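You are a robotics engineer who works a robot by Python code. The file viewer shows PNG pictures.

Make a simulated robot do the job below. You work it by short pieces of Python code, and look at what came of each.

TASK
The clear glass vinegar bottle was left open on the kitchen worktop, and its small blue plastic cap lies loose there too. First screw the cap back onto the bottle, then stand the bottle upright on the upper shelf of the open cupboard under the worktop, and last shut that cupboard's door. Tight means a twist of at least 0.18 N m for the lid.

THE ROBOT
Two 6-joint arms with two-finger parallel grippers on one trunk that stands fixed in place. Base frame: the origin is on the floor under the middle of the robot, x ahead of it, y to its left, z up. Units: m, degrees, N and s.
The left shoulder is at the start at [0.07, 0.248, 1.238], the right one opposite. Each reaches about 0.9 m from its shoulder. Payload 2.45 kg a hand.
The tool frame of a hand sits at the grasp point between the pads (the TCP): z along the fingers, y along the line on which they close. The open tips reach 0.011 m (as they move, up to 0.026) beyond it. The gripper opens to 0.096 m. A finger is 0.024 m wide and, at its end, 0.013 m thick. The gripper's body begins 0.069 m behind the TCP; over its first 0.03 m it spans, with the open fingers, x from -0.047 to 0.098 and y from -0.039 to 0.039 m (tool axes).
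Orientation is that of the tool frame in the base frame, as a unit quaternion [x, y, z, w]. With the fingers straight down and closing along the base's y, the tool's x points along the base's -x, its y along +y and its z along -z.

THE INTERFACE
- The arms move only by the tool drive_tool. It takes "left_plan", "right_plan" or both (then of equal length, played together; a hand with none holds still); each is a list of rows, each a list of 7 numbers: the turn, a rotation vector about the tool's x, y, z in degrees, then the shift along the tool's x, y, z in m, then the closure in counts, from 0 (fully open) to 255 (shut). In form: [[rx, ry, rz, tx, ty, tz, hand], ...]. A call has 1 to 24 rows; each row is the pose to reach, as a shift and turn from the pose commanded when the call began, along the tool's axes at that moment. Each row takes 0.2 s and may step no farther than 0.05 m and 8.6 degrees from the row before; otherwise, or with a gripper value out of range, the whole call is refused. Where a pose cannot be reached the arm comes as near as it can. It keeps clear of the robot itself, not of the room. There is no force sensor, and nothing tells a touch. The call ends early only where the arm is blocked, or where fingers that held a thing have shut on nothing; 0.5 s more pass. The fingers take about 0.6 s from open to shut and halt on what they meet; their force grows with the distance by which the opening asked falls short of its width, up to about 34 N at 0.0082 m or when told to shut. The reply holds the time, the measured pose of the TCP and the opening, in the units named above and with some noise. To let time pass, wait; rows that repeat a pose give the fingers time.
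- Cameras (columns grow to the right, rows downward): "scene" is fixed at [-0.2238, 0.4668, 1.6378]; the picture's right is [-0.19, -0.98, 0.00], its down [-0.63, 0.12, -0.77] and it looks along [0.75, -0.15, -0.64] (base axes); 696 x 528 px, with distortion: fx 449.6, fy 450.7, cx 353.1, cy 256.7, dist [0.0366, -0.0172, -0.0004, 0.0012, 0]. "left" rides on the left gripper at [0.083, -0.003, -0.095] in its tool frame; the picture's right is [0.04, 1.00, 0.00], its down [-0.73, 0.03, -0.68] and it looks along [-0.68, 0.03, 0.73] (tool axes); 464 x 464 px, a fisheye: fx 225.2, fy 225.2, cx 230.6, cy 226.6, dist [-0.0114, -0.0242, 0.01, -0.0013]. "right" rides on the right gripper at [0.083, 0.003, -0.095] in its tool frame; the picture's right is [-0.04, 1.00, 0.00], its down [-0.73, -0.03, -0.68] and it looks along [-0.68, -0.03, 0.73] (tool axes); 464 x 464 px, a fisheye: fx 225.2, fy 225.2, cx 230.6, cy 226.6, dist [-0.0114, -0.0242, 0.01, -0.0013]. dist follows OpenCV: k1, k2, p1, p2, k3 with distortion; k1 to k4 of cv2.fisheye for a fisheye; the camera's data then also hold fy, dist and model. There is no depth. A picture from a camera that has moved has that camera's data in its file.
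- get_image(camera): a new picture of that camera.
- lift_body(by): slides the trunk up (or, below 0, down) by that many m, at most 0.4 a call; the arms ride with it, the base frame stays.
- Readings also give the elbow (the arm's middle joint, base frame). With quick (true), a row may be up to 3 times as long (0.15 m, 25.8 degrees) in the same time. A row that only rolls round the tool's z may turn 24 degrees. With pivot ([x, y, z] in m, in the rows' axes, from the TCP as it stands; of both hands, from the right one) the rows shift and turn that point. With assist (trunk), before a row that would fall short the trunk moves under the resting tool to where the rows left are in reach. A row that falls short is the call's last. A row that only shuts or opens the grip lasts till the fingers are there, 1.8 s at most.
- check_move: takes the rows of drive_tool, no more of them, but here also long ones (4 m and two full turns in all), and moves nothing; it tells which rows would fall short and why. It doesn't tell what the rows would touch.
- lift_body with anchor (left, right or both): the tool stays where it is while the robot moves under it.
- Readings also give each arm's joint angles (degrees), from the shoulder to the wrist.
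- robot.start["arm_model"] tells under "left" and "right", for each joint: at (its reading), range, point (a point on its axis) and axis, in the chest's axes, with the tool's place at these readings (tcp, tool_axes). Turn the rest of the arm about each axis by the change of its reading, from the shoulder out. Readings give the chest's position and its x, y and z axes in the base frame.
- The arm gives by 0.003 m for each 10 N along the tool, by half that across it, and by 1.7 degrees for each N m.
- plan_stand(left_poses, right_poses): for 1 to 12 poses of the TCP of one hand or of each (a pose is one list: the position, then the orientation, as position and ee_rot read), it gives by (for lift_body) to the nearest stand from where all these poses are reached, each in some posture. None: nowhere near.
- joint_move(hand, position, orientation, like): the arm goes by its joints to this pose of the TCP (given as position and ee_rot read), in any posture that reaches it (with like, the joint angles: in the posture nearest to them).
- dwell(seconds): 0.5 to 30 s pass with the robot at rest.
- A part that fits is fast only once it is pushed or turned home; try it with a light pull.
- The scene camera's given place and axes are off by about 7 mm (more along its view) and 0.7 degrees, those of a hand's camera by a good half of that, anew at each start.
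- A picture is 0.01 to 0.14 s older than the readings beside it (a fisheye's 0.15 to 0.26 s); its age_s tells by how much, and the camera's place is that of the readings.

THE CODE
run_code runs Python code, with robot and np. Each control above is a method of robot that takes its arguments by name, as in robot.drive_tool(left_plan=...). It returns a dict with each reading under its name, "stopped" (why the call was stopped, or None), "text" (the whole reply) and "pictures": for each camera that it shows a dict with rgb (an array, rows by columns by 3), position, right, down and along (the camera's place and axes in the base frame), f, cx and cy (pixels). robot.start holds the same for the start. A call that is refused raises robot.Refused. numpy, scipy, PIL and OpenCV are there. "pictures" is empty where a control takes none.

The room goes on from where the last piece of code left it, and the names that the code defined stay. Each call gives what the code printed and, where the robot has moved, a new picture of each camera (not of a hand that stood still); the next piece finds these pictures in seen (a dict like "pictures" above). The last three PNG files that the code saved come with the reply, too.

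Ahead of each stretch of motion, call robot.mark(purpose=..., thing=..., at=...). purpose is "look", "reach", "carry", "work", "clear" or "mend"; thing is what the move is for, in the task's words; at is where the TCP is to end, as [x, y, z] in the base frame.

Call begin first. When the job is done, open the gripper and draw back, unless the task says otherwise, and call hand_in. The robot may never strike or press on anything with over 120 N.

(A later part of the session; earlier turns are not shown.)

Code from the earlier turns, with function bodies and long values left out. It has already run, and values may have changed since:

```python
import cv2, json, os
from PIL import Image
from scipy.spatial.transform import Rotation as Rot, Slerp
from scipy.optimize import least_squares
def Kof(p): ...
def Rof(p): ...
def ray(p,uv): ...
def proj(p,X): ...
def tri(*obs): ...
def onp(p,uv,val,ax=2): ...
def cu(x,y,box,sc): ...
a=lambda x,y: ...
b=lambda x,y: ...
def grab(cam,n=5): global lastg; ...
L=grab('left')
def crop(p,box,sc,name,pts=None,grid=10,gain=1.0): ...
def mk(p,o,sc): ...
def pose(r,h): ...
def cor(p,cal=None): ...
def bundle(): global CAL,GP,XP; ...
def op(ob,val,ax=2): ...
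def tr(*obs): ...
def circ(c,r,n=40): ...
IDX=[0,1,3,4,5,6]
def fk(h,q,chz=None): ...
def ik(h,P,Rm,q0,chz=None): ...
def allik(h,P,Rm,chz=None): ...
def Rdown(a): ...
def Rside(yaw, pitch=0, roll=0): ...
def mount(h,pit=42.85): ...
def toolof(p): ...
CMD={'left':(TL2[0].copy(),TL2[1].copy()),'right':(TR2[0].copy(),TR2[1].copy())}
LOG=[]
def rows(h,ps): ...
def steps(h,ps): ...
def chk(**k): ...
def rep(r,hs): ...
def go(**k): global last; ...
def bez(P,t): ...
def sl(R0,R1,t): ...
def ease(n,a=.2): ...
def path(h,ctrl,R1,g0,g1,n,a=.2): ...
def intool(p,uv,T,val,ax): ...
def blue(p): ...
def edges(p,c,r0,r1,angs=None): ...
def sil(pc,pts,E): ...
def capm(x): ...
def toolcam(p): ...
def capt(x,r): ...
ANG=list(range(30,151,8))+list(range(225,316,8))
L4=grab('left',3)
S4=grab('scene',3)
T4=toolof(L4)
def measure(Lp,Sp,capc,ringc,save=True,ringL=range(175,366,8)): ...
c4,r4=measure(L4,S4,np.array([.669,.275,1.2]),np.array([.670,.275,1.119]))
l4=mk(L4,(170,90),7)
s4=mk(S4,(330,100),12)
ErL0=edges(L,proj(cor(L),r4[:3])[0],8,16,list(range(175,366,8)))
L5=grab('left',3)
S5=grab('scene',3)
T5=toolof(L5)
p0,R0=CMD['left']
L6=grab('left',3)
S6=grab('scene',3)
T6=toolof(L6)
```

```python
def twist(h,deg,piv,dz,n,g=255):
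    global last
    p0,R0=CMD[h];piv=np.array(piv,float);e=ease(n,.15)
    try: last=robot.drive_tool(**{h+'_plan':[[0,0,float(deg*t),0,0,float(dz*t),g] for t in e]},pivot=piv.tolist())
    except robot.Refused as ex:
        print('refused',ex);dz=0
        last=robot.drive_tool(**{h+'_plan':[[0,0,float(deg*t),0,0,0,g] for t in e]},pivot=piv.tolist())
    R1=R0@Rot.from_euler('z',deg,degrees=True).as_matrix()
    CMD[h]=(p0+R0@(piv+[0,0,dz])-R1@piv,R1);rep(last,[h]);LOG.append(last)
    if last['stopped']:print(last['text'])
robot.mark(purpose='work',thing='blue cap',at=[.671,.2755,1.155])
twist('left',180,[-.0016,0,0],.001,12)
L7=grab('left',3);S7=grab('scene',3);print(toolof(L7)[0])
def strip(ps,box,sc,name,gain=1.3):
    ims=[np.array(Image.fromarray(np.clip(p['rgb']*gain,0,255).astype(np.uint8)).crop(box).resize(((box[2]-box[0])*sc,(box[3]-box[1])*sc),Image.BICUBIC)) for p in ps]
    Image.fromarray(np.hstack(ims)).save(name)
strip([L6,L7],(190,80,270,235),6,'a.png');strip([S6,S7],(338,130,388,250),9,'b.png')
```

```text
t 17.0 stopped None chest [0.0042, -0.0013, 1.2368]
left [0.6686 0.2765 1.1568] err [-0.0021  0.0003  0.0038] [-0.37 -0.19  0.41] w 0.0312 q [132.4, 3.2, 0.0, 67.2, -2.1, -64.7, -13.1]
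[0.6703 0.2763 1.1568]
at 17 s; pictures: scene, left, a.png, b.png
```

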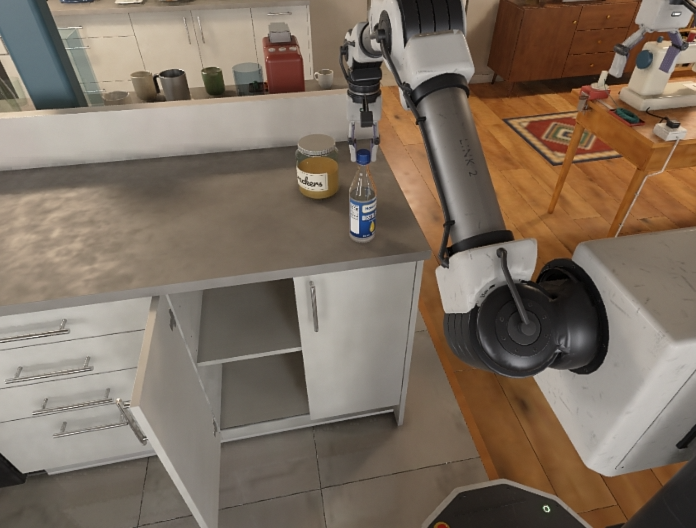

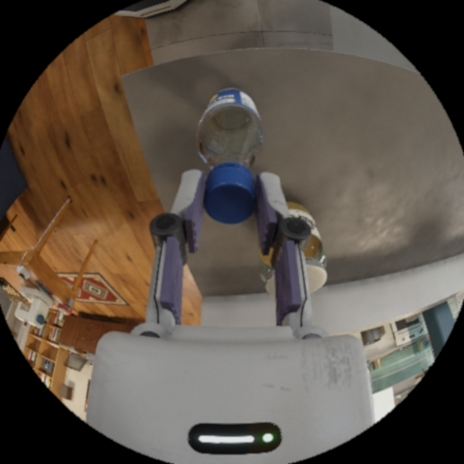

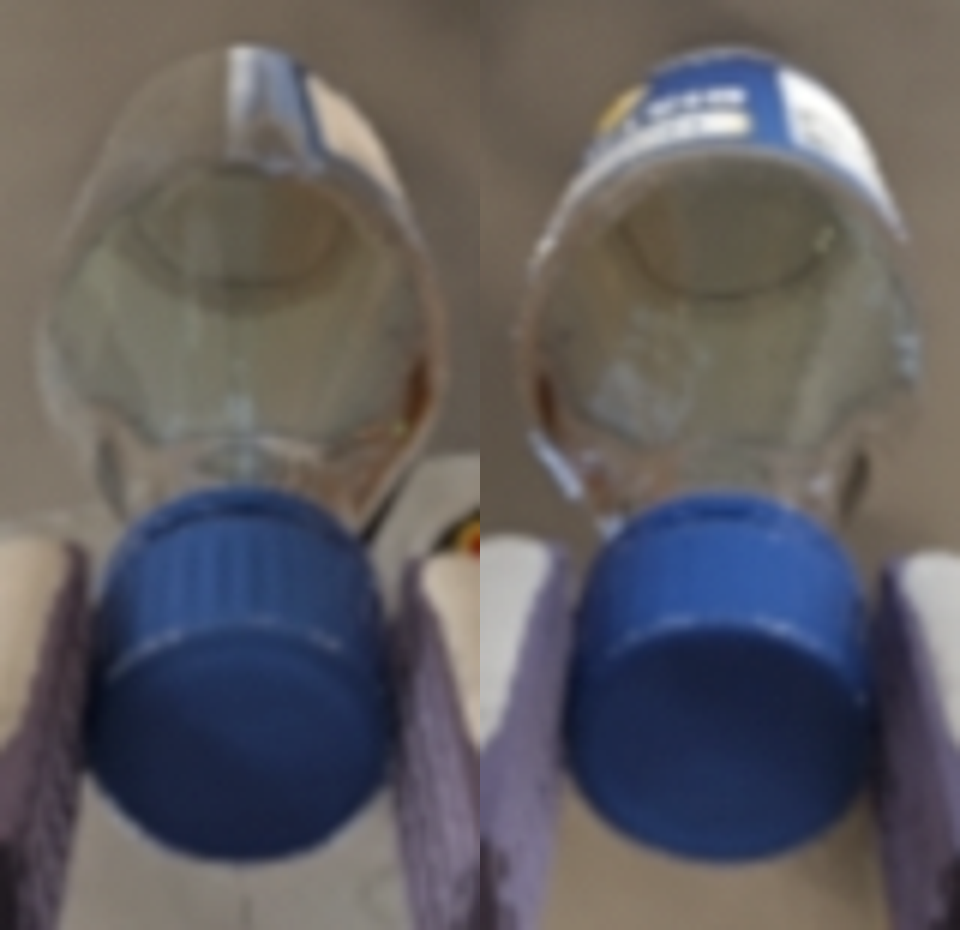

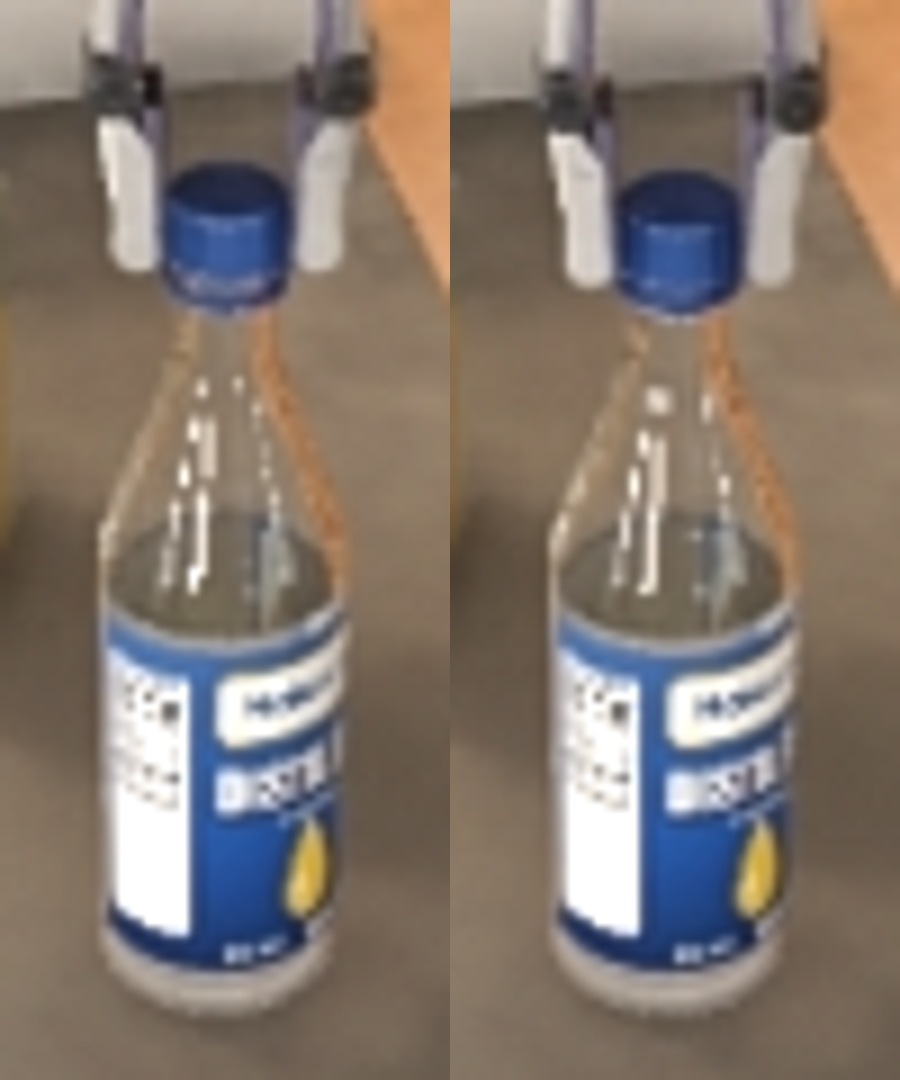

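```python
twist('left',148,[-.0016,0,0],.001,10)
L8=grab('left',3);S8=grab('scene',3);print(toolof(L8)[0])
strip([L7,L8],(190,80,270,235),6,'a.png');strip([S6,S7,S8],(338,130,388,250),8,'b.png')
```

```text
t 19.4 stopped None chest [0.0037, -0.0009, 1.2368]
left [0.6733 0.2785 1.1552] err [-0.0004  0.0021  0.0032] [ 0.36 -0.05 -0.3 ] w 0.0312 q [131.6, 3.1, 0.0, 65.8, -2.6, -65.6, -161.4]
[0.6713 0.2768 1.155 ]
at 19 s; pictures: scene, left, a.png, b.png
```

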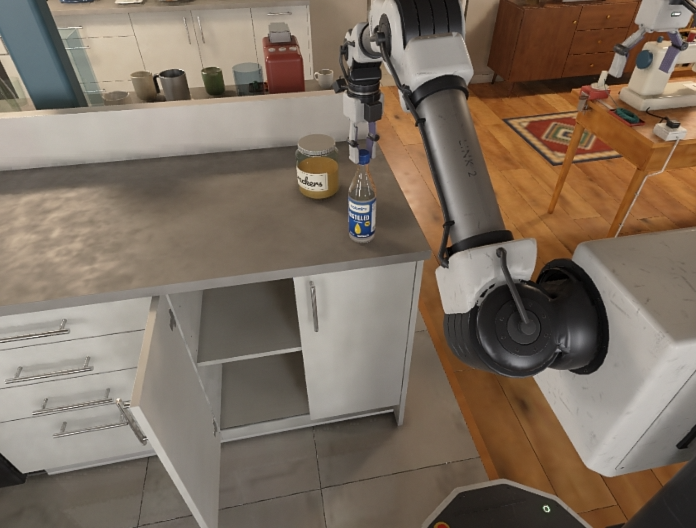

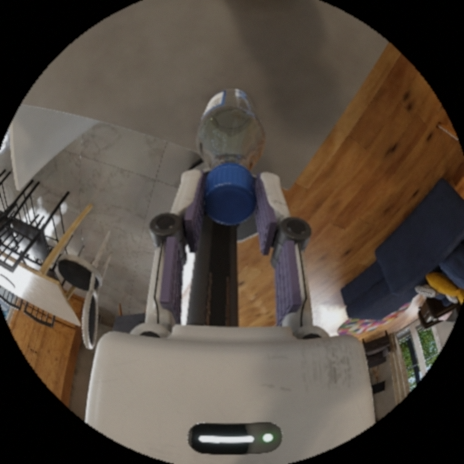

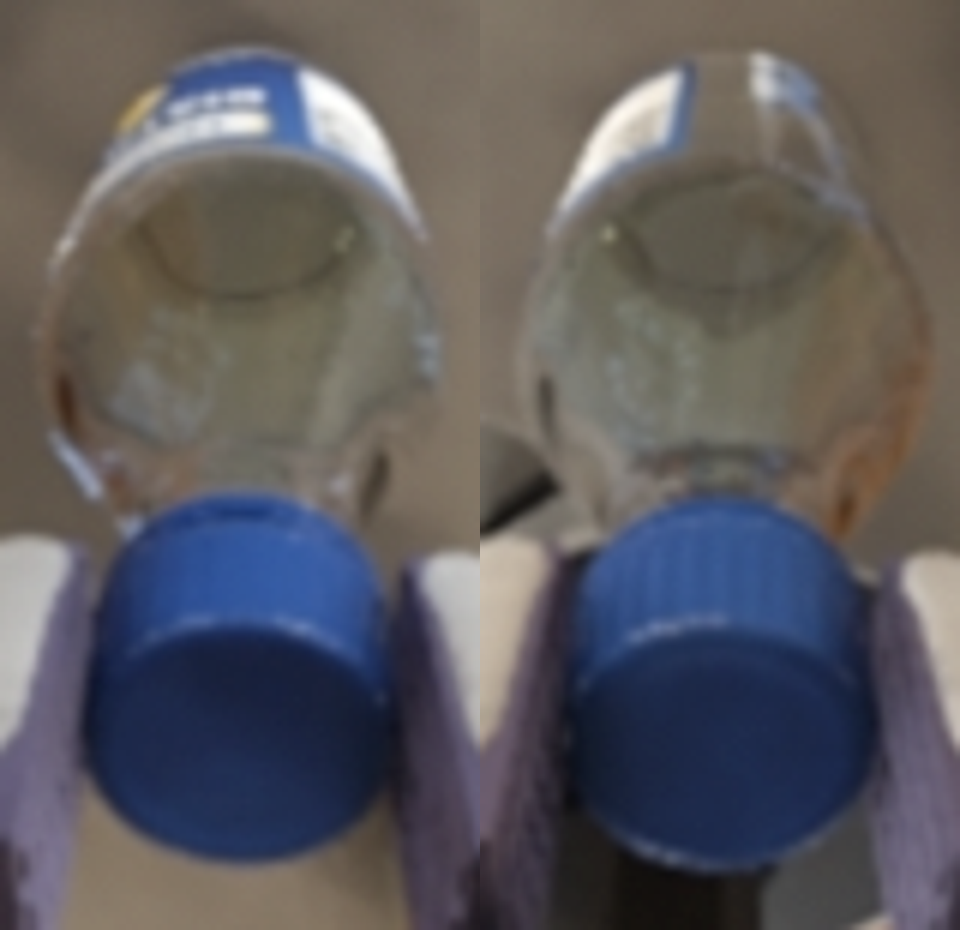

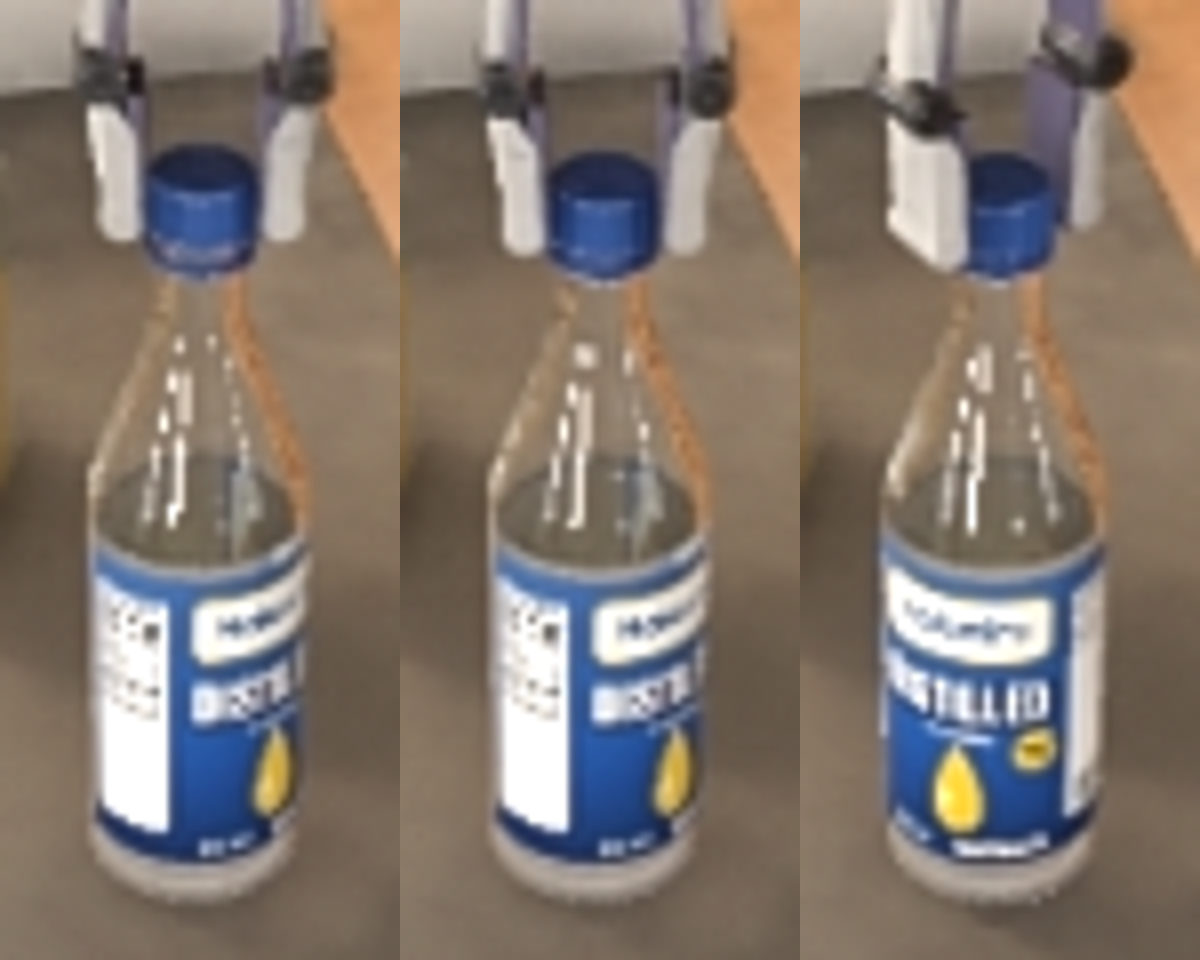

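```python
s8=mk(S8,(338-100,130),8)
print('cap top now',op(s8(999,181),1.142),op(mk(S7,(338-50,130),8)(603,180),1.143))
BX,BY=.669,.278
W=np.vstack([circ([BX,BY,.912],.033),circ([BX,BY,1.045],.033),circ([BX,BY,1.142],.0155,16)])
crop(S8,(338,130,388,250),8,'a.png',proj(cor(S8),W))
import itertools
def box(xr,yr,zr,n=3): return np.array(list(itertools.product(*[np.linspace(*r,n) for r in (xr,yr,zr)])))
def handpts(w=.096):
    tip=.011 if w>.09 else .026
    return np.vstack([box((-.012,.012),(w/2,w/2+.014),(-.03,tip)),box((-.012,.012),(-w/2-.014,-w/2),(-.03,tip)),box((-.014,.014),(-w/2-.023,w/2+.023),(-.045,-.025),2),
      box((-.047,.03),(-.039,.039),(-.15,-.069)),box((.03,.103),(-.018,.018),(-.125,-.08)),box((-.05,.05),(-.05,.05),(-.25,-.15))])
def clear(p,R,w=.096,bxy=None):
    X=p+handpts(w)@R.T;b=(BX,BY) if bxy is None else bxy
    rb=np.interp(X[:,2],[1.045,1.11],[.033,.016]);db=np.hypot(np.maximum(np.hypot(X[:,0]-b[0],X[:,1]-b[1])-rb,0),np.maximum(X[:,2]-1.143,0))
    dj=np.hypot(np.maximum(np.hypot(X[:,0]-.907,X[:,1]-.353)-.065,0),np.maximum(X[:,2]-1.056,0))
    dw=np.sqrt(np.maximum(.578-X[:,0],0)**2+np.maximum(X[:,2]-.907,0)**2+np.maximum(.12-X[:,1],0)**2)
    return np.array([db.min(),dj.min(),dw.min()]).round(3)
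qn=last['left_joint angles']
Pa=np.array([.64,.31,1.225]);Ra=Rdown(-135)
qa,e=ik('left',Pa,Ra,qn);print(qa,e)
RG=Rside(-35,8);PG=np.array([BX,BY,.992])
for back,up in ((.11,.05),(.12,.08)):
    Pb=PG-RG[:,2]*back+[0,0,up]
    qb,e=ik('left',Pb,RG,[121,46,0,107,96,-56,4]);print(Pb,qb,e)
    for t in np.linspace(0,1,13):
        p,R,J=fk('left',qa+(qb-qa)*t);print(p,clear(p,R))
```

```text
cap top now [0.6725 0.276  1.142 ] [0.6711 0.2752 1.143 ]
[ 139.6106    6.7849    0.       68.1119   -5.4518  -71.376  -137.6593] 3.2870566465131035e-08
[0.5798 0.3405 1.0573] [127.2162  49.2044   0.     114.2186 103.3661 -54.9433  -4.2302] 7.756832437648345e-10
[0.64  0.31  1.225] [0.071 0.227 0.307]
[0.6259 0.2972 1.1955] [0.042 0.213 0.272]
[0.6136 0.2838 1.1736] [0.017 0.206 0.251]
[0.6041 0.2715 1.1583] [0.    0.204 0.228]
[0.5977 0.2621 1.148 ] [0.    0.205 0.206]
[0.5944 0.2566 1.1412] [0.007 0.206 0.186]
[0.5937 0.2561 1.136 ] [0.016 0.218 0.171]
[0.5946 0.2607 1.1305] [0.028 0.228 0.16 ]
[0.5961 0.2704 1.1232] [0.042 0.242 0.152]
[0.5967 0.2844 1.1129] [0.02  0.234 0.143]
[0.595  0.3017 1.0986] [0.032 0.21  0.141]
[0.5898 0.321  1.08  ] [0.058 0.204 0.136]
[0.5798 0.3405 1.0573] [0.078 0.218 0.119]
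[0.5717 0.3462 1.0887] [135.3941  55.3019   0.     117.1407 100.4304 -46.2287  -3.8405] 1.5036715308364486e-10
[0.64  0.31  1.225] [0.071 0.227 0.307]
[0.6273 0.301  1.2003] [0.048 0.215 0.276]
[0.6166 0.2912 1.1825] [0.027 0.207 0.258]
[0.6085 0.2824 1.1708] [0.008 0.204 0.244]
[0.6031 0.2761 1.1636] [0.    0.208 0.224]
[0.6001 0.2735 1.1593] [0.005 0.209 0.207]
[0.5989 0.2753 1.1562] [0.021 0.216 0.192]
[0.5985 0.2815 1.1526] [0.034 0.23  0.183]
[0.5979 0.2916 1.1469] [0.048 0.246 0.176]
[0.5959 0.3045 1.138 ] [0.044 0.244 0.167]
[0.5914 0.3191 1.1254] [0.053 0.225 0.166]
[0.5836 0.3335 1.1088] [0.074 0.218 0.165]
[0.5717 0.3462 1.0887] [0.095 0.23  0.152]
at 19 s; pictures: a.png
```

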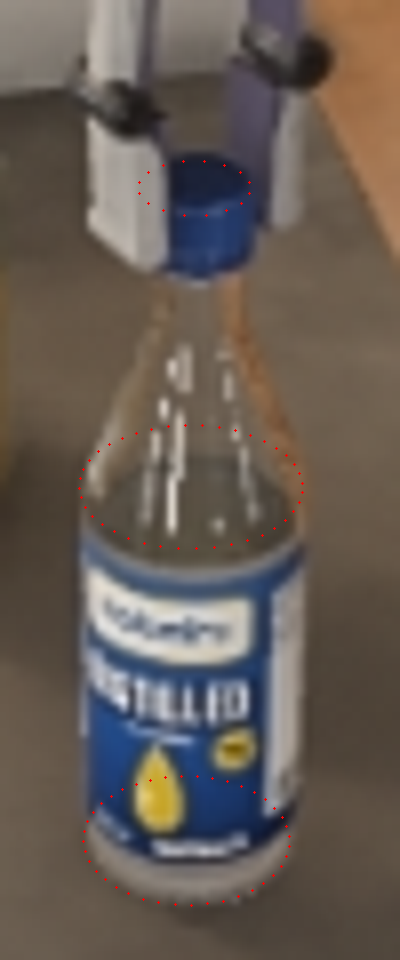

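```python
BX,BY=.6705,.277
def sim(h,ps,q,chz=None,cl=None,ev=1):
    for i,(p,R,g) in enumerate(ps):
        q,e=ik(h,np.array(p),R,q,chz)
        if i%ev==0 or i==len(ps)-1 or e>1e-3: print(i,np.round(p,3),g,q.round(0)[IDX],'FAIL %.3f'%e if e>1e-3 else '',cl(p,R,.096*(1-g/255)) if cl else '')
    return q
p0,R0=CMD['left'];Pa=np.array([.59,.335,1.20])
psA=[(p0+[-.001,0,.002],R0,150),(p0+[-.001,0,.003],R0,100),(p0+[-.001,0,.006],R0,90),(p0+[-.001,0,.025],R0,80)]
for t in ease(16,.15): psA.append((bez([p0+[-.001,0,.045],p0+[0,0,.09],[.62,.32,1.235],Pa],t),Rdown(-160+305*t),round(80*(1-t))))
q=sim('left',psA,qn,cl=clear,ev=2);print(steps('left',psA))
PG=np.array([BX,BY,.992]);Pb=PG-RG[:,2]*.085
psB=[(bez([Pa,[.55,.365,1.14],[.55,.362,1.02],Pb],t),sl(Rdown(145),RG,t),0) for t in ease(12,.15)]
q=sim('left',psB,q,cl=clear)
```

```text
0 [0.673 0.276 1.154] 150 [ 131.    3.   64.   -2.  -66. -161.]  [0.003 0.184 0.221]
2 [0.673 0.276 1.158] 90 [ 131.    3.   64.   -2.  -67. -161.]  [0.014 0.187 0.225]
4 [0.673 0.276 1.199] 79 [ 133.    3.   60.   -2.  -72. -157.]  [0.034 0.205 0.266]
6 [0.67  0.279 1.212] 69 [ 134.    3.   60.   -2.  -74. -121.]  [0.047 0.193 0.279]
8 [0.662 0.285 1.223] 58 [136.   4.  61.  -3. -74. -76.]  [0.056 0.197 0.29 ]
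10 [0.65  0.295 1.228] 46 [138.   5.  65.  -4. -73. -32.]  [0.063 0.213 0.295]
12 [0.635 0.306 1.228] 34 [141.   6.  69.  -5. -71.  12.]  [0.059 0.246 0.295]
14 [0.619 0.317 1.222] 22 [143.   8.  75.  -7. -68.  57.]  [0.053 0.223 0.289]
16 [0.603 0.328 1.213] 11 [145.  10.  80.  -9. -65. 102.]  [0.069 0.231 0.295]
18 [0.591 0.334 1.202] 1 [146.  11.  84. -10. -62. 139.]  [0.092 0.243 0.284]
19 [0.59  0.335 1.2  ] 0 [146.  11.  84. -11. -62. 144.]  [0.095 0.247 0.282]
(np.float64(0.02202178314381359), np.float64(22.31707317073173))
0 [0.587 0.337 1.195] 0 [147.  13.  87. -11. -59. 143.]  [0.095 0.247 0.277]
1 [0.578 0.344 1.179] 0 [150.  17.  94. -11. -49. 142.]  [0.098 0.247 0.259]
2 [0.57  0.349 1.157] 0 [152.  23. 102. -13. -37. 141.]  [0.102 0.245 0.236]
3 [0.565 0.353 1.133] 0 [152.  30. 108. -15. -26. 139.]  [0.108 0.243 0.211]
4 [0.562 0.355 1.109] 0 [152.  37. 112. -14. -16. 133.]  [0.11  0.24  0.186]
5 [0.561 0.355 1.085] 0 [149.  43. 115.   9.  -7. 105.]  [0.104 0.237 0.162]
6 [0.564 0.353 1.063] 0 [145.  48. 117.  91.  -9.  17.]  [0.096 0.233 0.14 ]
7 [0.568 0.349 1.043] 0 [139.  49. 117. 105. -21.  -0.]  [0.087 0.228 0.12 ]
8 [0.576 0.344 1.026] 0 [131.  48. 115. 106. -35.  -3.]  [0.078 0.22  0.103]
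9 [0.587 0.336 1.013] 0 [123.  44. 112. 107. -51.  -4.]  [0.068 0.21  0.088]
10 [0.597 0.328 1.005] 0 [117.  40. 108. 109. -63.  -3.]  [0.057 0.199 0.068]
11 [0.602 0.325 1.004] 0 [115.  38. 107. 110. -67.  -3.]  [0.053 0.195 0.062]
at 19 s; pictures: none, as the robot has not moved
```

```python
psA=psA[:4];AE=105
for t in ease(14,.15): psA.append((bez([p0+[-.001,0,.045],p0+[0,0,.09],[.62,.32,1.235],Pa],t),Rdown(-160+(AE+160)*t),round(80*(1-t))))
qa,e=ik('left',Pa,Rdown(AE),[146,11,0,84,-11,-62,100]);qb,e=ik('left',Pb,RG,q);print(qa,qb)
def resamp(fn,dmax=.04,amax=7.8,a=.15,n=None):
    ts=np.linspace(0,1,201);X=[fn(t) for t in ts]
    c=np.r_[0,np.cumsum([max(np.linalg.norm(u[0]-v[0])/dmax,np.degrees(Rot.from_matrix(u[1].T@v[1]).magnitude())/amax) for u,v in zip(X,X[1:])])]
    n=n or int(np.ceil(c[-1]/(1-a)))
    return [fn(np.interp(e*c[-1],c,ts)) for e in ease(n,a)]
psB=resamp(lambda t:(bez([Pa,[.55,.365,1.14],[.55,.362,1.02],Pb],t),fk('left',qa+(qb-qa)*t)[1],0))
q=sim('left',psB,qa,cl=clear)
chk(left=psA)
```

```text
[146.1212  11.3696   0.      84.0879 -10.6927 -61.9218 103.6823] [114.5003  38.279    0.     107.2244 109.7318 -67.1469  -2.7585]
0 [0.589 0.336 1.198] 0 [146.  12.  84. -10. -62. 103.]  [0.066 0.231 0.279]
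1 [0.586 0.338 1.193] 0 [145.  14.  83.  -8. -64.  99.]  [0.063 0.23  0.271]
2 [0.581 0.342 1.184] 0 [144.  17.  82.  -4. -67.  94.]  [0.059 0.229 0.257]
3 [0.576 0.346 1.172] 0 [142.  21.  80.   1. -70.  89.]  [0.057 0.228 0.241]
4 [0.571 0.349 1.159] 0 [139.  24.  79.   5. -72.  83.]  [0.058 0.227 0.225]
5 [0.567 0.351 1.145] 0 [137.  28.  78.  10. -74.  78.]  [0.06  0.224 0.21 ]
6 [0.565 0.353 1.131] 0 [134.  31.  78.  15. -75.  73.]  [0.062 0.221 0.194]
7 [0.562 0.355 1.116] 0 [131.  34.  78.  21. -76.  68.]  [0.063 0.218 0.18 ]
8 [0.561 0.355 1.1  ] 0 [129.  37.  79.  27. -76.  62.]  [0.061 0.215 0.165]
9 [0.561 0.355 1.085] 0 [126.  39.  80.  34. -75.  56.]  [0.06  0.214 0.152]
10 [0.563 0.354 1.069] 0 [123.  41.  82.  41. -74.  50.]  [0.059 0.214 0.139]
11 [0.565 0.352 1.055] 0 [121.  43.  84.  49. -73.  44.]  [0.058 0.213 0.118]
12 [0.569 0.349 1.041] 0 [119.  44.  88.  58. -71.  36.]  [0.058 0.21  0.099]
13 [0.574 0.345 1.029] 0 [117.  44.  92.  67. -69.  28.]  [0.06  0.207 0.084]
14 [0.58  0.341 1.019] 0 [116.  44.  96.  78. -67.  19.]  [0.059 0.204 0.073]
15 [0.588 0.335 1.012] 0 [115.  43. 100.  90. -67.  10.]  [0.058 0.201 0.066]
16 [0.595 0.33  1.007] 0 [115.  41. 104. 101. -67.   3.]  [0.056 0.198 0.062]
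17 [0.6   0.326 1.004] 0 [114.  39. 107. 107. -67.  -1.]  [0.054 0.196 0.062]
18 [0.602 0.325 1.004] 0 [115.  38. 107. 110. -67.  -3.]  [0.053 0.195 0.062]
left 18 steps (np.float64(0.022637851752376544), np.float64(22.260000000000026))
left hand would fall short: row 14, 15, 16, 17, 18 (row 14: joint 6 at its end (1 is at the shoulder); short by 0.005 m and 151.0 degrees; another posture of the arm reaches the last pose; with assist the robot looks for a place from which the rows are in reach)
at 19 s; pictures: scene
```

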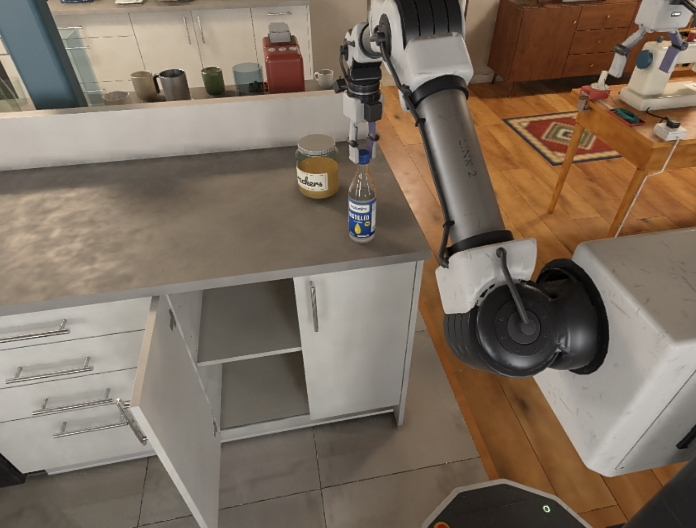

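```python
def rows(h,ps):
    p0,R0=CMD[h];out=[];prev=np.zeros(3)
    for p,R,g in ps:
        v=np.degrees(Rot.from_matrix(R0.T@R).as_rotvec());n=np.linalg.norm(v)
        if n>1e-6:
            v2=v*(n-360)/n
            if np.linalg.norm(v2-prev)<np.linalg.norm(v-prev):v=v2
        prev=v;out.append([*v.round(4).tolist(),*(R0.T@(np.array(p)-p0)).round(6).tolist(),float(g)])
    return out
chk(left=psA);print(np.array(rows('left',psA)))
```

```text
left 18 steps (np.float64(0.022637851752376544), np.float64(22.260000000000026))
every row is in reach
[[   0.        0.        0.       -0.0009   -0.0003   -0.002   150.    ]
 [   0.        0.        0.       -0.0009   -0.0003   -0.003   100.    ]
 [   0.        0.        0.       -0.0009   -0.0003   -0.006    90.    ]
 [   0.        0.        0.       -0.0009   -0.0003   -0.025    80.    ]
 [   0.        0.       -5.3      -0.0009   -0.0004   -0.0476   78.    ]
 [   0.        0.      -21.2      -0.0014   -0.0014   -0.0548   74.    ]
 [  -0.       -0.      -43.46     -0.0032   -0.0046   -0.063    67.    ]
 [  -0.       -0.      -65.72     -0.0062   -0.0097   -0.0693   60.    ]
 [  -0.       -0.      -87.98     -0.0103   -0.0163   -0.0735   53.    ]
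 [  -0.        0.     -110.24     -0.0152   -0.0241   -0.0759   47.    ]
 [  -0.        0.     -132.5      -0.0208   -0.0328   -0.0765   40.    ]
 [  -0.        0.     -154.76     -0.0269   -0.042    -0.0754   33.    ]
 [  -0.        0.     -177.02     -0.0333   -0.0514   -0.0727   27.    ]
 [  -0.        0.     -199.28     -0.0399   -0.0606   -0.0685   20.    ]
 [   0.       -0.     -221.54     -0.0465   -0.0693   -0.0629   13.    ]
 [   0.       -0.     -243.8      -0.0529   -0.0773   -0.0558    6.    ]
 [   0.       -0.     -259.7      -0.0572   -0.0822   -0.0501    2.    ]
 [   0.       -0.     -265.       -0.0586   -0.0837   -0.048     0.    ]]
at 19 s; pictures: scene
```

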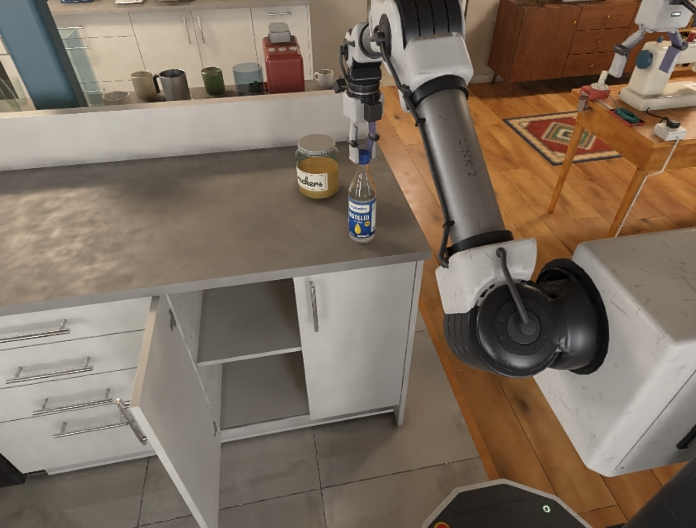

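```python
robot.mark(purpose='clear',thing='blue cap',at=Pa.tolist())
try:
    go(left=psA)
    chk(left=psB)
    L9=grab('left',3);S9=grab('scene',3)
    W=np.vstack([circ([BX,BY,.912],.033),circ([BX,BY,1.045],.033),circ([BX,BY,1.142],.0155,16)])
    crop(S9,(338,130,388,250),8,'a.png',proj(cor(S9),W))
except robot.Refused as e: print(e)
```

```text
row 6 steps farther than a row can; nothing moved
at 19 s; pictures: scene
```

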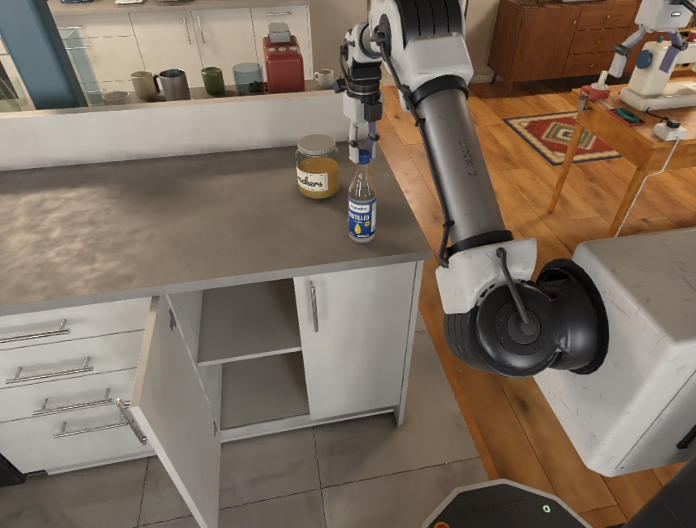

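```python
def jm(h,P,R,like):
    global last
    last=robot.joint_move(hand=h,position=[float(v) for v in P],orientation=Rot.from_matrix(R).as_quat().tolist(),like=[float(v) for v in like])
    CMD[h]=(np.array(P,float),R);rep(last,[h]);LOG.append(last)
    if last['stopped']:print(last['text'])
psA=psA[:4]+[(p0+[-.002,.001,.05],R0,50),(p0+[-.012,.008,.066],R0,20),(p0+[-.02,.014,.07],R0,0)]
q0,_=ik('left',psA[-1][0],R0,qn)
print([clear(*fk('left',q0+(qa-q0)*t)[:2])[0] for t in np.linspace(0,1,9)])
go(left=psA)
if not last['stopped']:
    robot.mark(purpose='reach',thing='vinegar bottle',at=PG.tolist())
    jm('left',Pa,Rdown(AE),qa)
chk(left=psB)
L9=grab('left',3);S9=grab('scene',3)
W=np.vstack([circ([BX,BY,.912],.033),circ([BX,BY,1.045],.033),circ([BX,BY,1.142],.0155,16)])
crop(S9,(338,130,388,250),8,'a.png',proj(cor(S9),W))
```

```text
[np.float64(0.069), np.float64(0.066), np.float64(0.063), np.float64(0.069), np.float64(0.072), np.float64(0.059), np.float64(0.052), np.float64(0.051), np.float64(0.067)]
t 21.3 stopped None chest [0.0047, -0.0009, 1.2368]
left [0.6523 0.2907 1.2236] err [-0.0014  0.0003  0.0016] [ 0.04 -0.23 -0.19] w 0.0961 q [138.9, 4.7, 0.0, 66.9, -3.7, -71.3, -162.1]
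t 26.1 stopped None chest [0.0051, 0.0015, 1.2384]
left [0.5898 0.3367 1.1993] err [-0.0002  0.0017 -0.0007] [-0.18  0.14  0.11] w 0.0961 q [147.0, 11.6, 0.0, 85.1, -11.0, -61.7, 103.8]
left 19 steps (np.float64(0.015579630647677853), np.float64(7.732843005937511))
every row is in reach
at 26 s; pictures: scene, left, a.png
```

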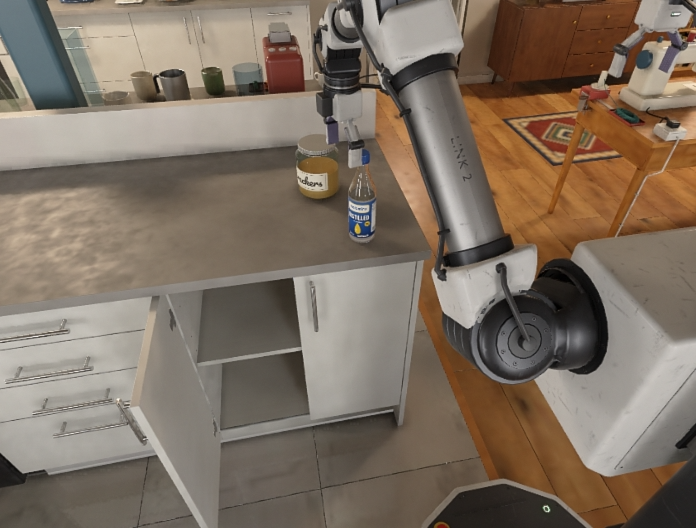

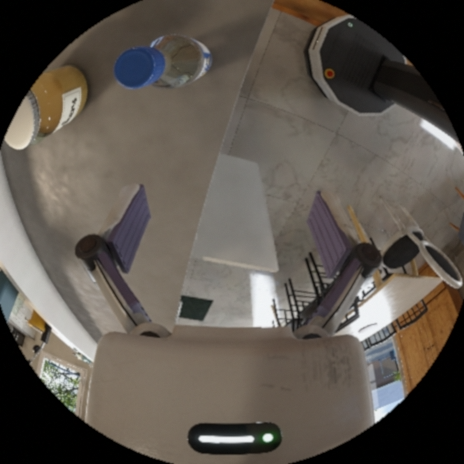

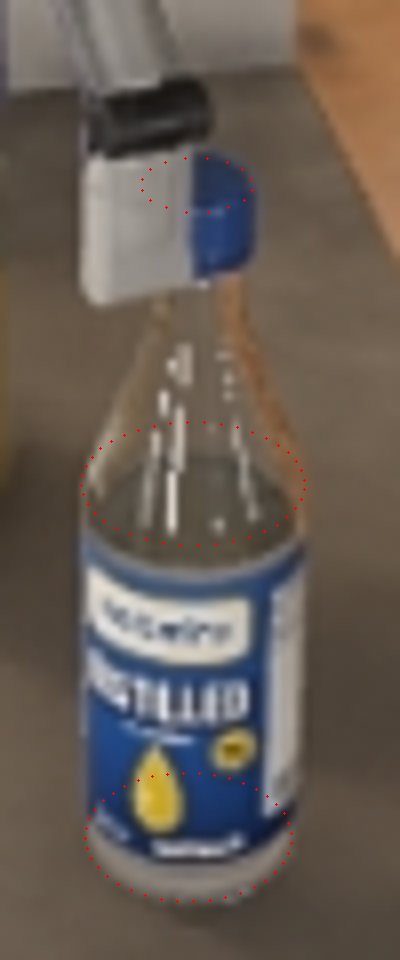

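```python
go(left=psB)
L10=grab('left',3);S10=grab('scene',3)
W=np.vstack([circ([BX,BY,.910],.033),circ([BX,BY,1.025],.033)])
crop(L10,(100,0,360,340),3,'a.png',proj(cor(L10),W),gain=1.3)
crop(L9,(100,20,310,290),4,'b.png',gain=1.3)
```

```text
t 31.1 stopped None chest [0.0046, 0.0006, 1.2378]
left [0.6006 0.325  1.0054] err [-0.0009 -0.0003  0.0016] [ 0.2   0.02 -0.01] w 0.0961 q [115.2, 38.8, 0.0, 108.4, 109.8, -66.9, -3.9]
at 31 s; pictures: scene, left, a.png, b.png
```

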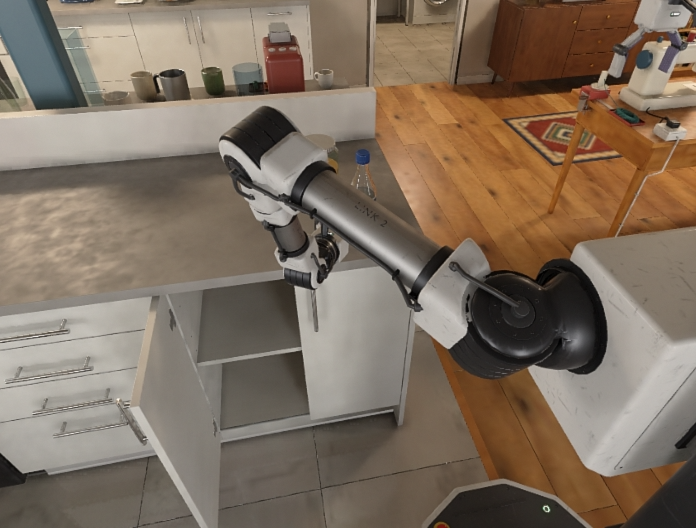

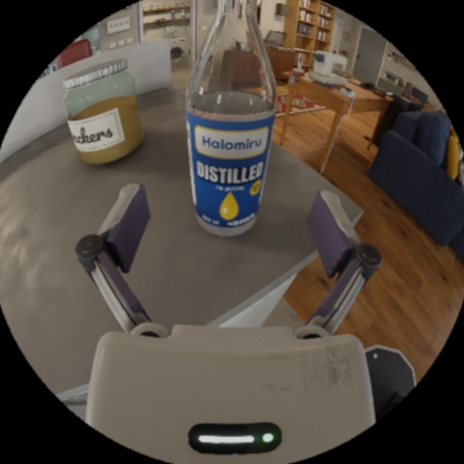

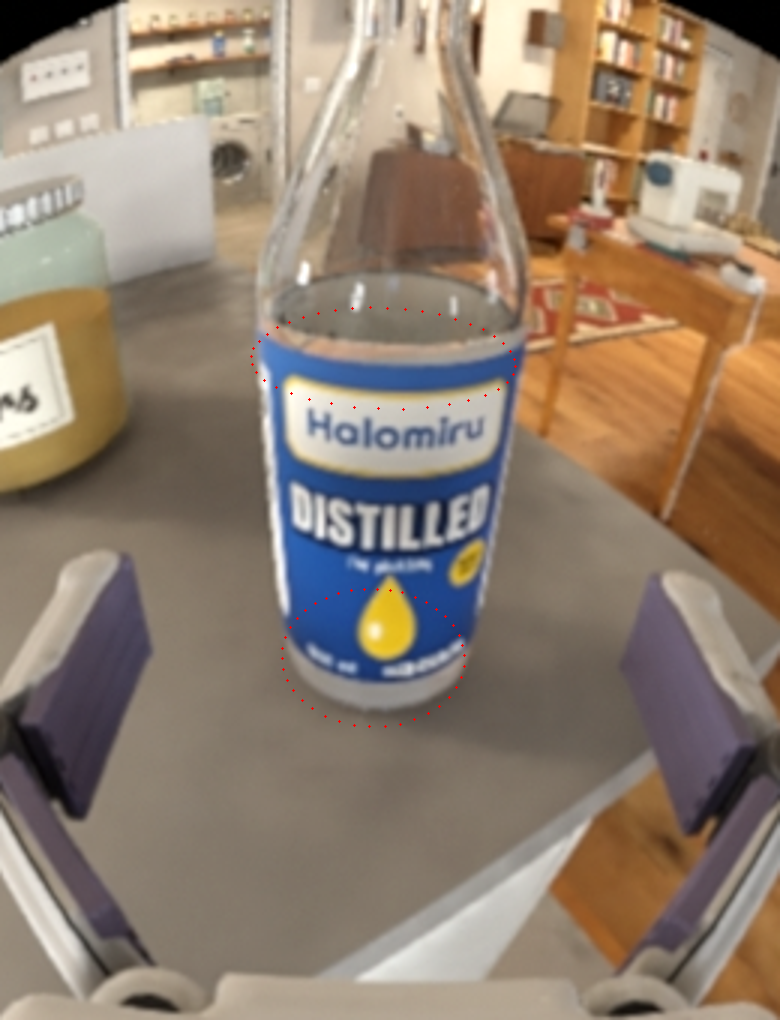

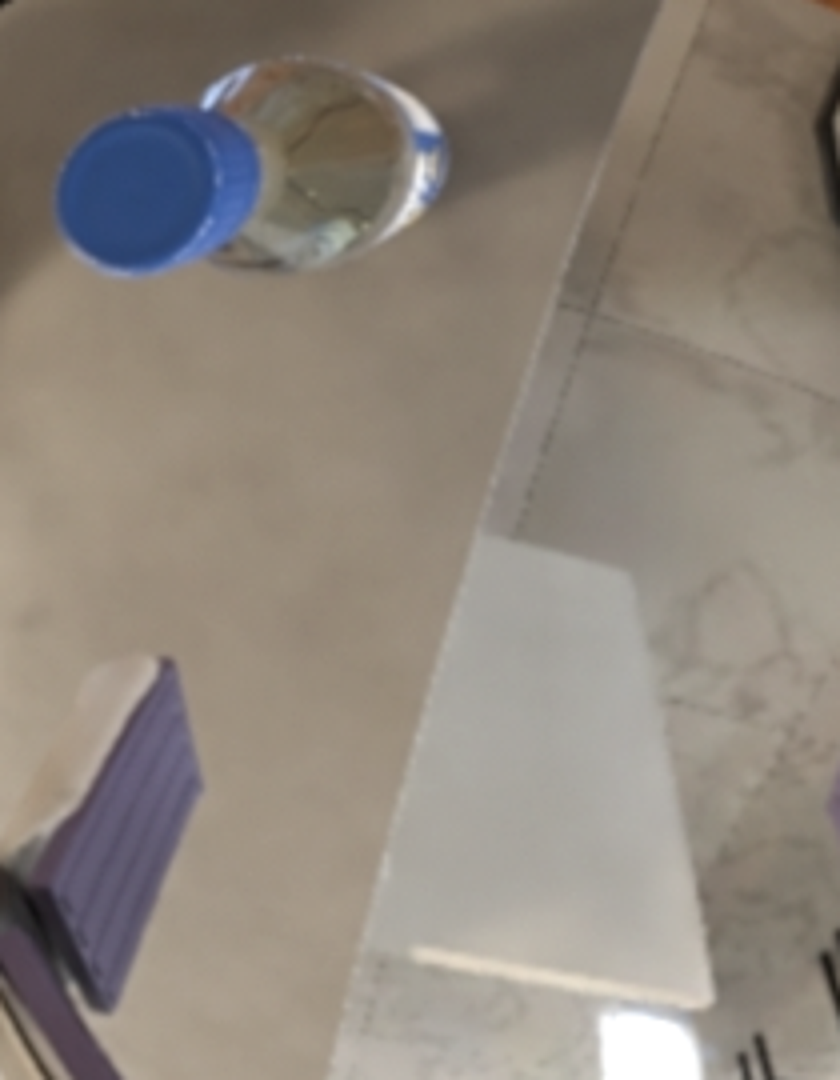

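```python
PG=np.array([.6705,.275,.992])
ps=path('left',[PG],RG,0,0,5,.35)+[(PG,RG,50),(PG,RG,255)]
go(left=ps)
L11=grab('left',3);S11=grab('scene',3);T11=toolof(L11);print(T11[0])
strip([S10,S11],(338,130,388,200),9,'a.png')
```

```text
t 34.0 stopped None chest [0.0049, 0.0002, 1.2378]
left [0.671  0.2743 0.9929] err [ 0.0005 -0.0007  0.0009] [-0.11  0.12 -0.14] w 0.0649 q [109.3, 23.1, 0.0, 97.8, 121.3, -70.5, 4.6]
[0.6707 0.2731 0.9943]
at 34 s; pictures: scene, left, a.png
```

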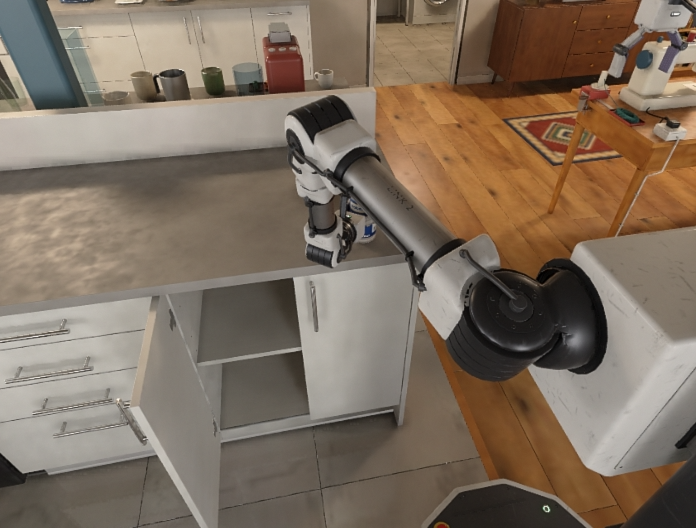

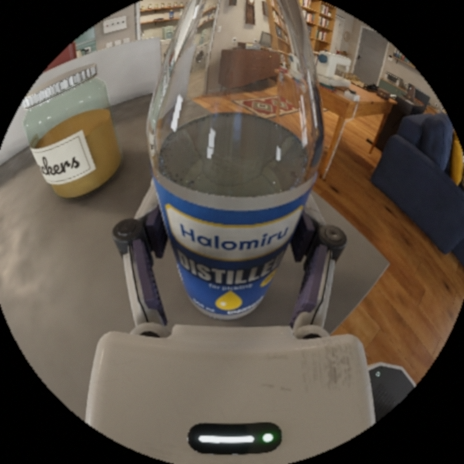

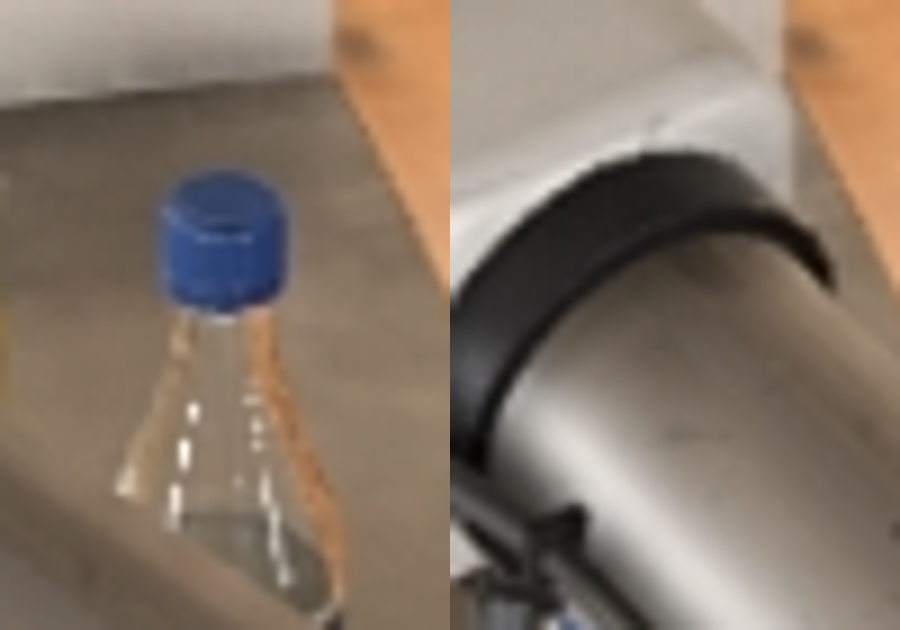

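```python
PT_=np.array([.64,-.07,1.025]);RT=Rside(-65,8)
psL=path('left',[PG+[0,0,.06],[.66,.15,1.03],PT_],RT,255,255,16,.25)
psR=path('right',[[.62,-.11,1.33],[.64,-.07,1.232]],Rdown(0),0,100,16,.25)
sim('left',psL,last['left_joint angles'],ev=3);sim('right',psR,last['right_joint angles'],ev=3)
chk(left=psL,right=psR)
```

```text
0 [0.67  0.275 0.994] 255 [109.  23.  97. 121. -70.   5.]  
3 [0.67  0.265 1.016] 255 [112.  24.  97. 115. -68.   8.]  
6 [0.665 0.212 1.031] 255 [113.  18.  97. 112. -69.  11.]  
9 [0.657 0.117 1.032] 255 [113.   6.  97. 117. -73.  13.]  
12 [ 0.645 -0.011  1.027] 255 [111. -12.  93. 126. -75.  17.]  
15 [ 0.64  -0.07   1.025] 255 [111. -19.  89. 130. -73.  20.]  
0 [ 0.566 -0.246  1.323] 1 [155.  -0.  78.   0. -78.   0.]  
3 [ 0.582 -0.205  1.322] 17 [152.  -5.  73.   4. -80.   1.]  
6 [ 0.605 -0.15   1.31 ] 42 [148. -11.  66.   9. -82.   4.]  
9 [ 0.623 -0.108  1.286] 67 [143. -15.  61.  12. -81.   7.]  
12 [ 0.636 -0.078  1.249] 91 [139. -18.  59.  13. -79.   9.]  
15 [ 0.64  -0.07   1.232] 100 [137. -18.  59.  14. -77.  10.]  
left 16 steps (np.float64(0.04499408360854339), np.float64(2.500000000000009))
right 16 steps (np.float64(0.021390906045178206), np.float64(0.02408300190831867))
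right hand would fall short: row 11, 12, 13, 14, 15, 16 (row 11: the arm would meet the robot's body; short by 0.003 m and 0.0 degrees; the last pose is in reach with the trunk moved by -0.1 m; with assist the robot looks for a place from which the rows are in reach)
at 34 s; pictures: scene
```

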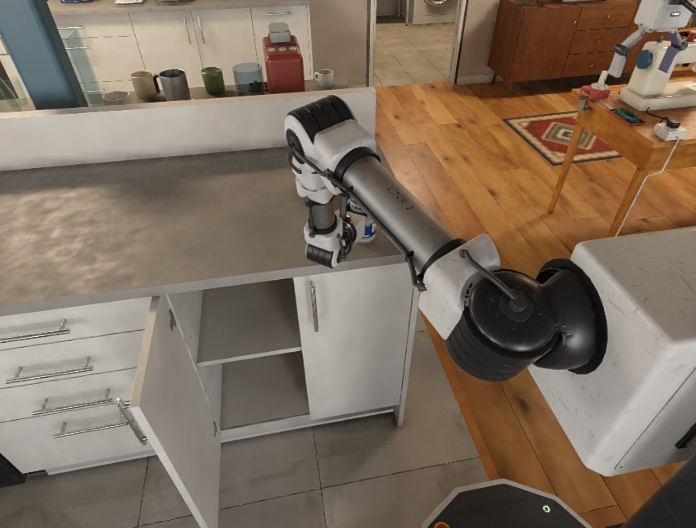

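```python
for x,y,yw in ((.66,-.09,-70),(.66,-.105,-75),(.68,-.09,-65),(.68,-.11,-75),(.64,-.11,-80),(.68,-.07,-65)):
    P=np.array([x,y,1.025]);R=Rside(yw,8)
    l=path('left',[PG+[0,0,.06],[.67,.15,1.03],P],R,255,255,12,.25);r=path('right',[[x-.02,y-.04,1.33],[x,y,1.228]],Rdown(0),0,100,12,.25)
    l+=[l[-1]]*2;r+=[(np.array([x,y,1.185]),Rdown(0),100),(np.array([x,y,1.185]),Rdown(-90),255)]
    print(x,y,yw,ik('left',P,R,[111,-19,0,89,130,-73,20])[0].round(),ik('right',np.array([x,y,1.228]),Rdown(0),[137,-18,0,59,14,-77,10])[0].round(),robot.check_move(left_plan=rows('left',l),right_plan=rows('right',r))['text'][:260])
```

```text
0.66 -0.09 -70 [107. -18.   0.  79. 122. -70.  26.] [134. -16.   0.  54.  11. -79.   9.] every row is in reach
0.66 -0.105 -75 [106. -18.   0.  74. 117. -70.  30.] [134. -14.   0.  55.  10. -78.   8.] every row is in reach
0.68 -0.09 -65 [107. -19.   0.  78. 128. -67.  26.] [129. -15.   0.  44.   9. -83.  11.] every row is in reach
0.68 -0.11 -75 [103. -18.   0.  67. 115. -68.  34.] [130. -13.   0.  47.   8. -82.   9.] every row is in reach
0.64 -0.11 -80 [106. -19.   0.  74. 113. -73.  31.] [138. -15.   0.  63.  11. -74.   7.] every row is in reach
0.68 -0.07 -65 [107. -17.   0.  79. 126. -69.  25.] [127. -16.   0.  41.  10. -85.  12.] every row is in reach
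at 34 s; pictures: scene
```

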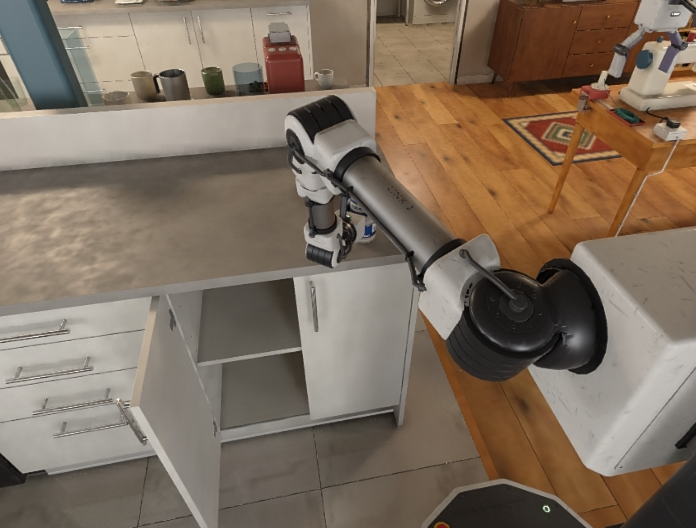

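```python
def shift(pa,pb,box,m=14):
    A=cv2.cvtColor(pa['rgb'],cv2.COLOR_RGB2GRAY).astype(np.float32);B=cv2.cvtColor(pb['rgb'],cv2.COLOR_RGB2GRAY).astype(np.float32)
    x0,y0,x1,y1=box;r=cv2.matchTemplate(B[y0-m:y1+m,x0-m:x1+m],A[y0:y1,x0:x1],cv2.TM_CCOEFF_NORMED)
    j,i=np.unravel_index(r.argmax(),r.shape);d=np.array([i-m,j-m],float)
    if 0<i<2*m and 0<j<2*m:
        d+=[.5*(r[j,i-1]-r[j,i+1])/(r[j,i-1]-2*r[j,i]+r[j,i+1]),.5*(r[j-1,i]-r[j+1,i])/(r[j-1,i]-2*r[j,i]+r[j+1,i])]
    return d.round(2),round(float(r.max()),2)
PT_=np.array([.665,-.097,1.025]);RT=Rside(-73,8)
robot.mark(purpose='carry',thing='vinegar bottle',at=PT_.tolist())
go(left=path('left',[PG+[0,0,.02],PG+[0,-.012,.03]],RG,255,255,3,.5))
L12=grab('left',2);LB=(185,218,285,280);d,cc=shift(L11,L12,LB);print('label shift',d,cc)
if np.abs(d).max()<5 and not last['stopped']:
    psL=path('left',[[.668,.1,1.03],PT_],RT,255,255,14,.3)
    psR=path('right',[[.645,-.135,1.33],[.665,-.097,1.228]],Rdown(0),0,100,14,.3)
    print(steps('left',psL));go(left=psL,right=psR)
    L13=grab('left',3);R13=grab('right',3);S13=grab('scene',3);print(shift(L11,L13,LB))
    crop(R13,(160,90,310,260),6,'a.png',proj(cor(R13),circ(PT_+[0,0,.151],.0156,24)))
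    crop(S13,(440,40,640,240),5,'b.png')
```

```text
t 35.3 stopped None chest [0.0063, 0.0014, 1.2381]
left [0.6713 0.2632 1.0214] err [ 0.0008  0.0002 -0.0006] [-0.06  0.27  0.02] w 0.0649 q [113.9, 22.4, 0.0, 101.6, 122.4, -68.9, 4.1]
label shift [-0.01 -0.01] 0.99
(np.float64(0.03847193898997919), np.float64(3.8737864077669997))
t 39.1 stopped None chest [0.0068, -0.001, 1.2376]
left [ 0.6658 -0.0961  1.0246] err [ 0.0008  0.0009 -0.0004] [0.06 0.03 0.01] w 0.0649 q [106.9, -18.1, 0.0, 76.7, 118.9, -70.6, 28.2]
right [ 0.6631 -0.0972  1.2305] err [-0.0019 -0.0002  0.0025] [ 0.11 -0.23 -0.11] w 0.0588 q [135.0, -15.2, 0.0, 55.7, 11.0, -78.1, 8.7]
(array([-0.04, -0.04]), 0.97)
at 39 s; pictures: scene, right, left, a.png, b.png
```

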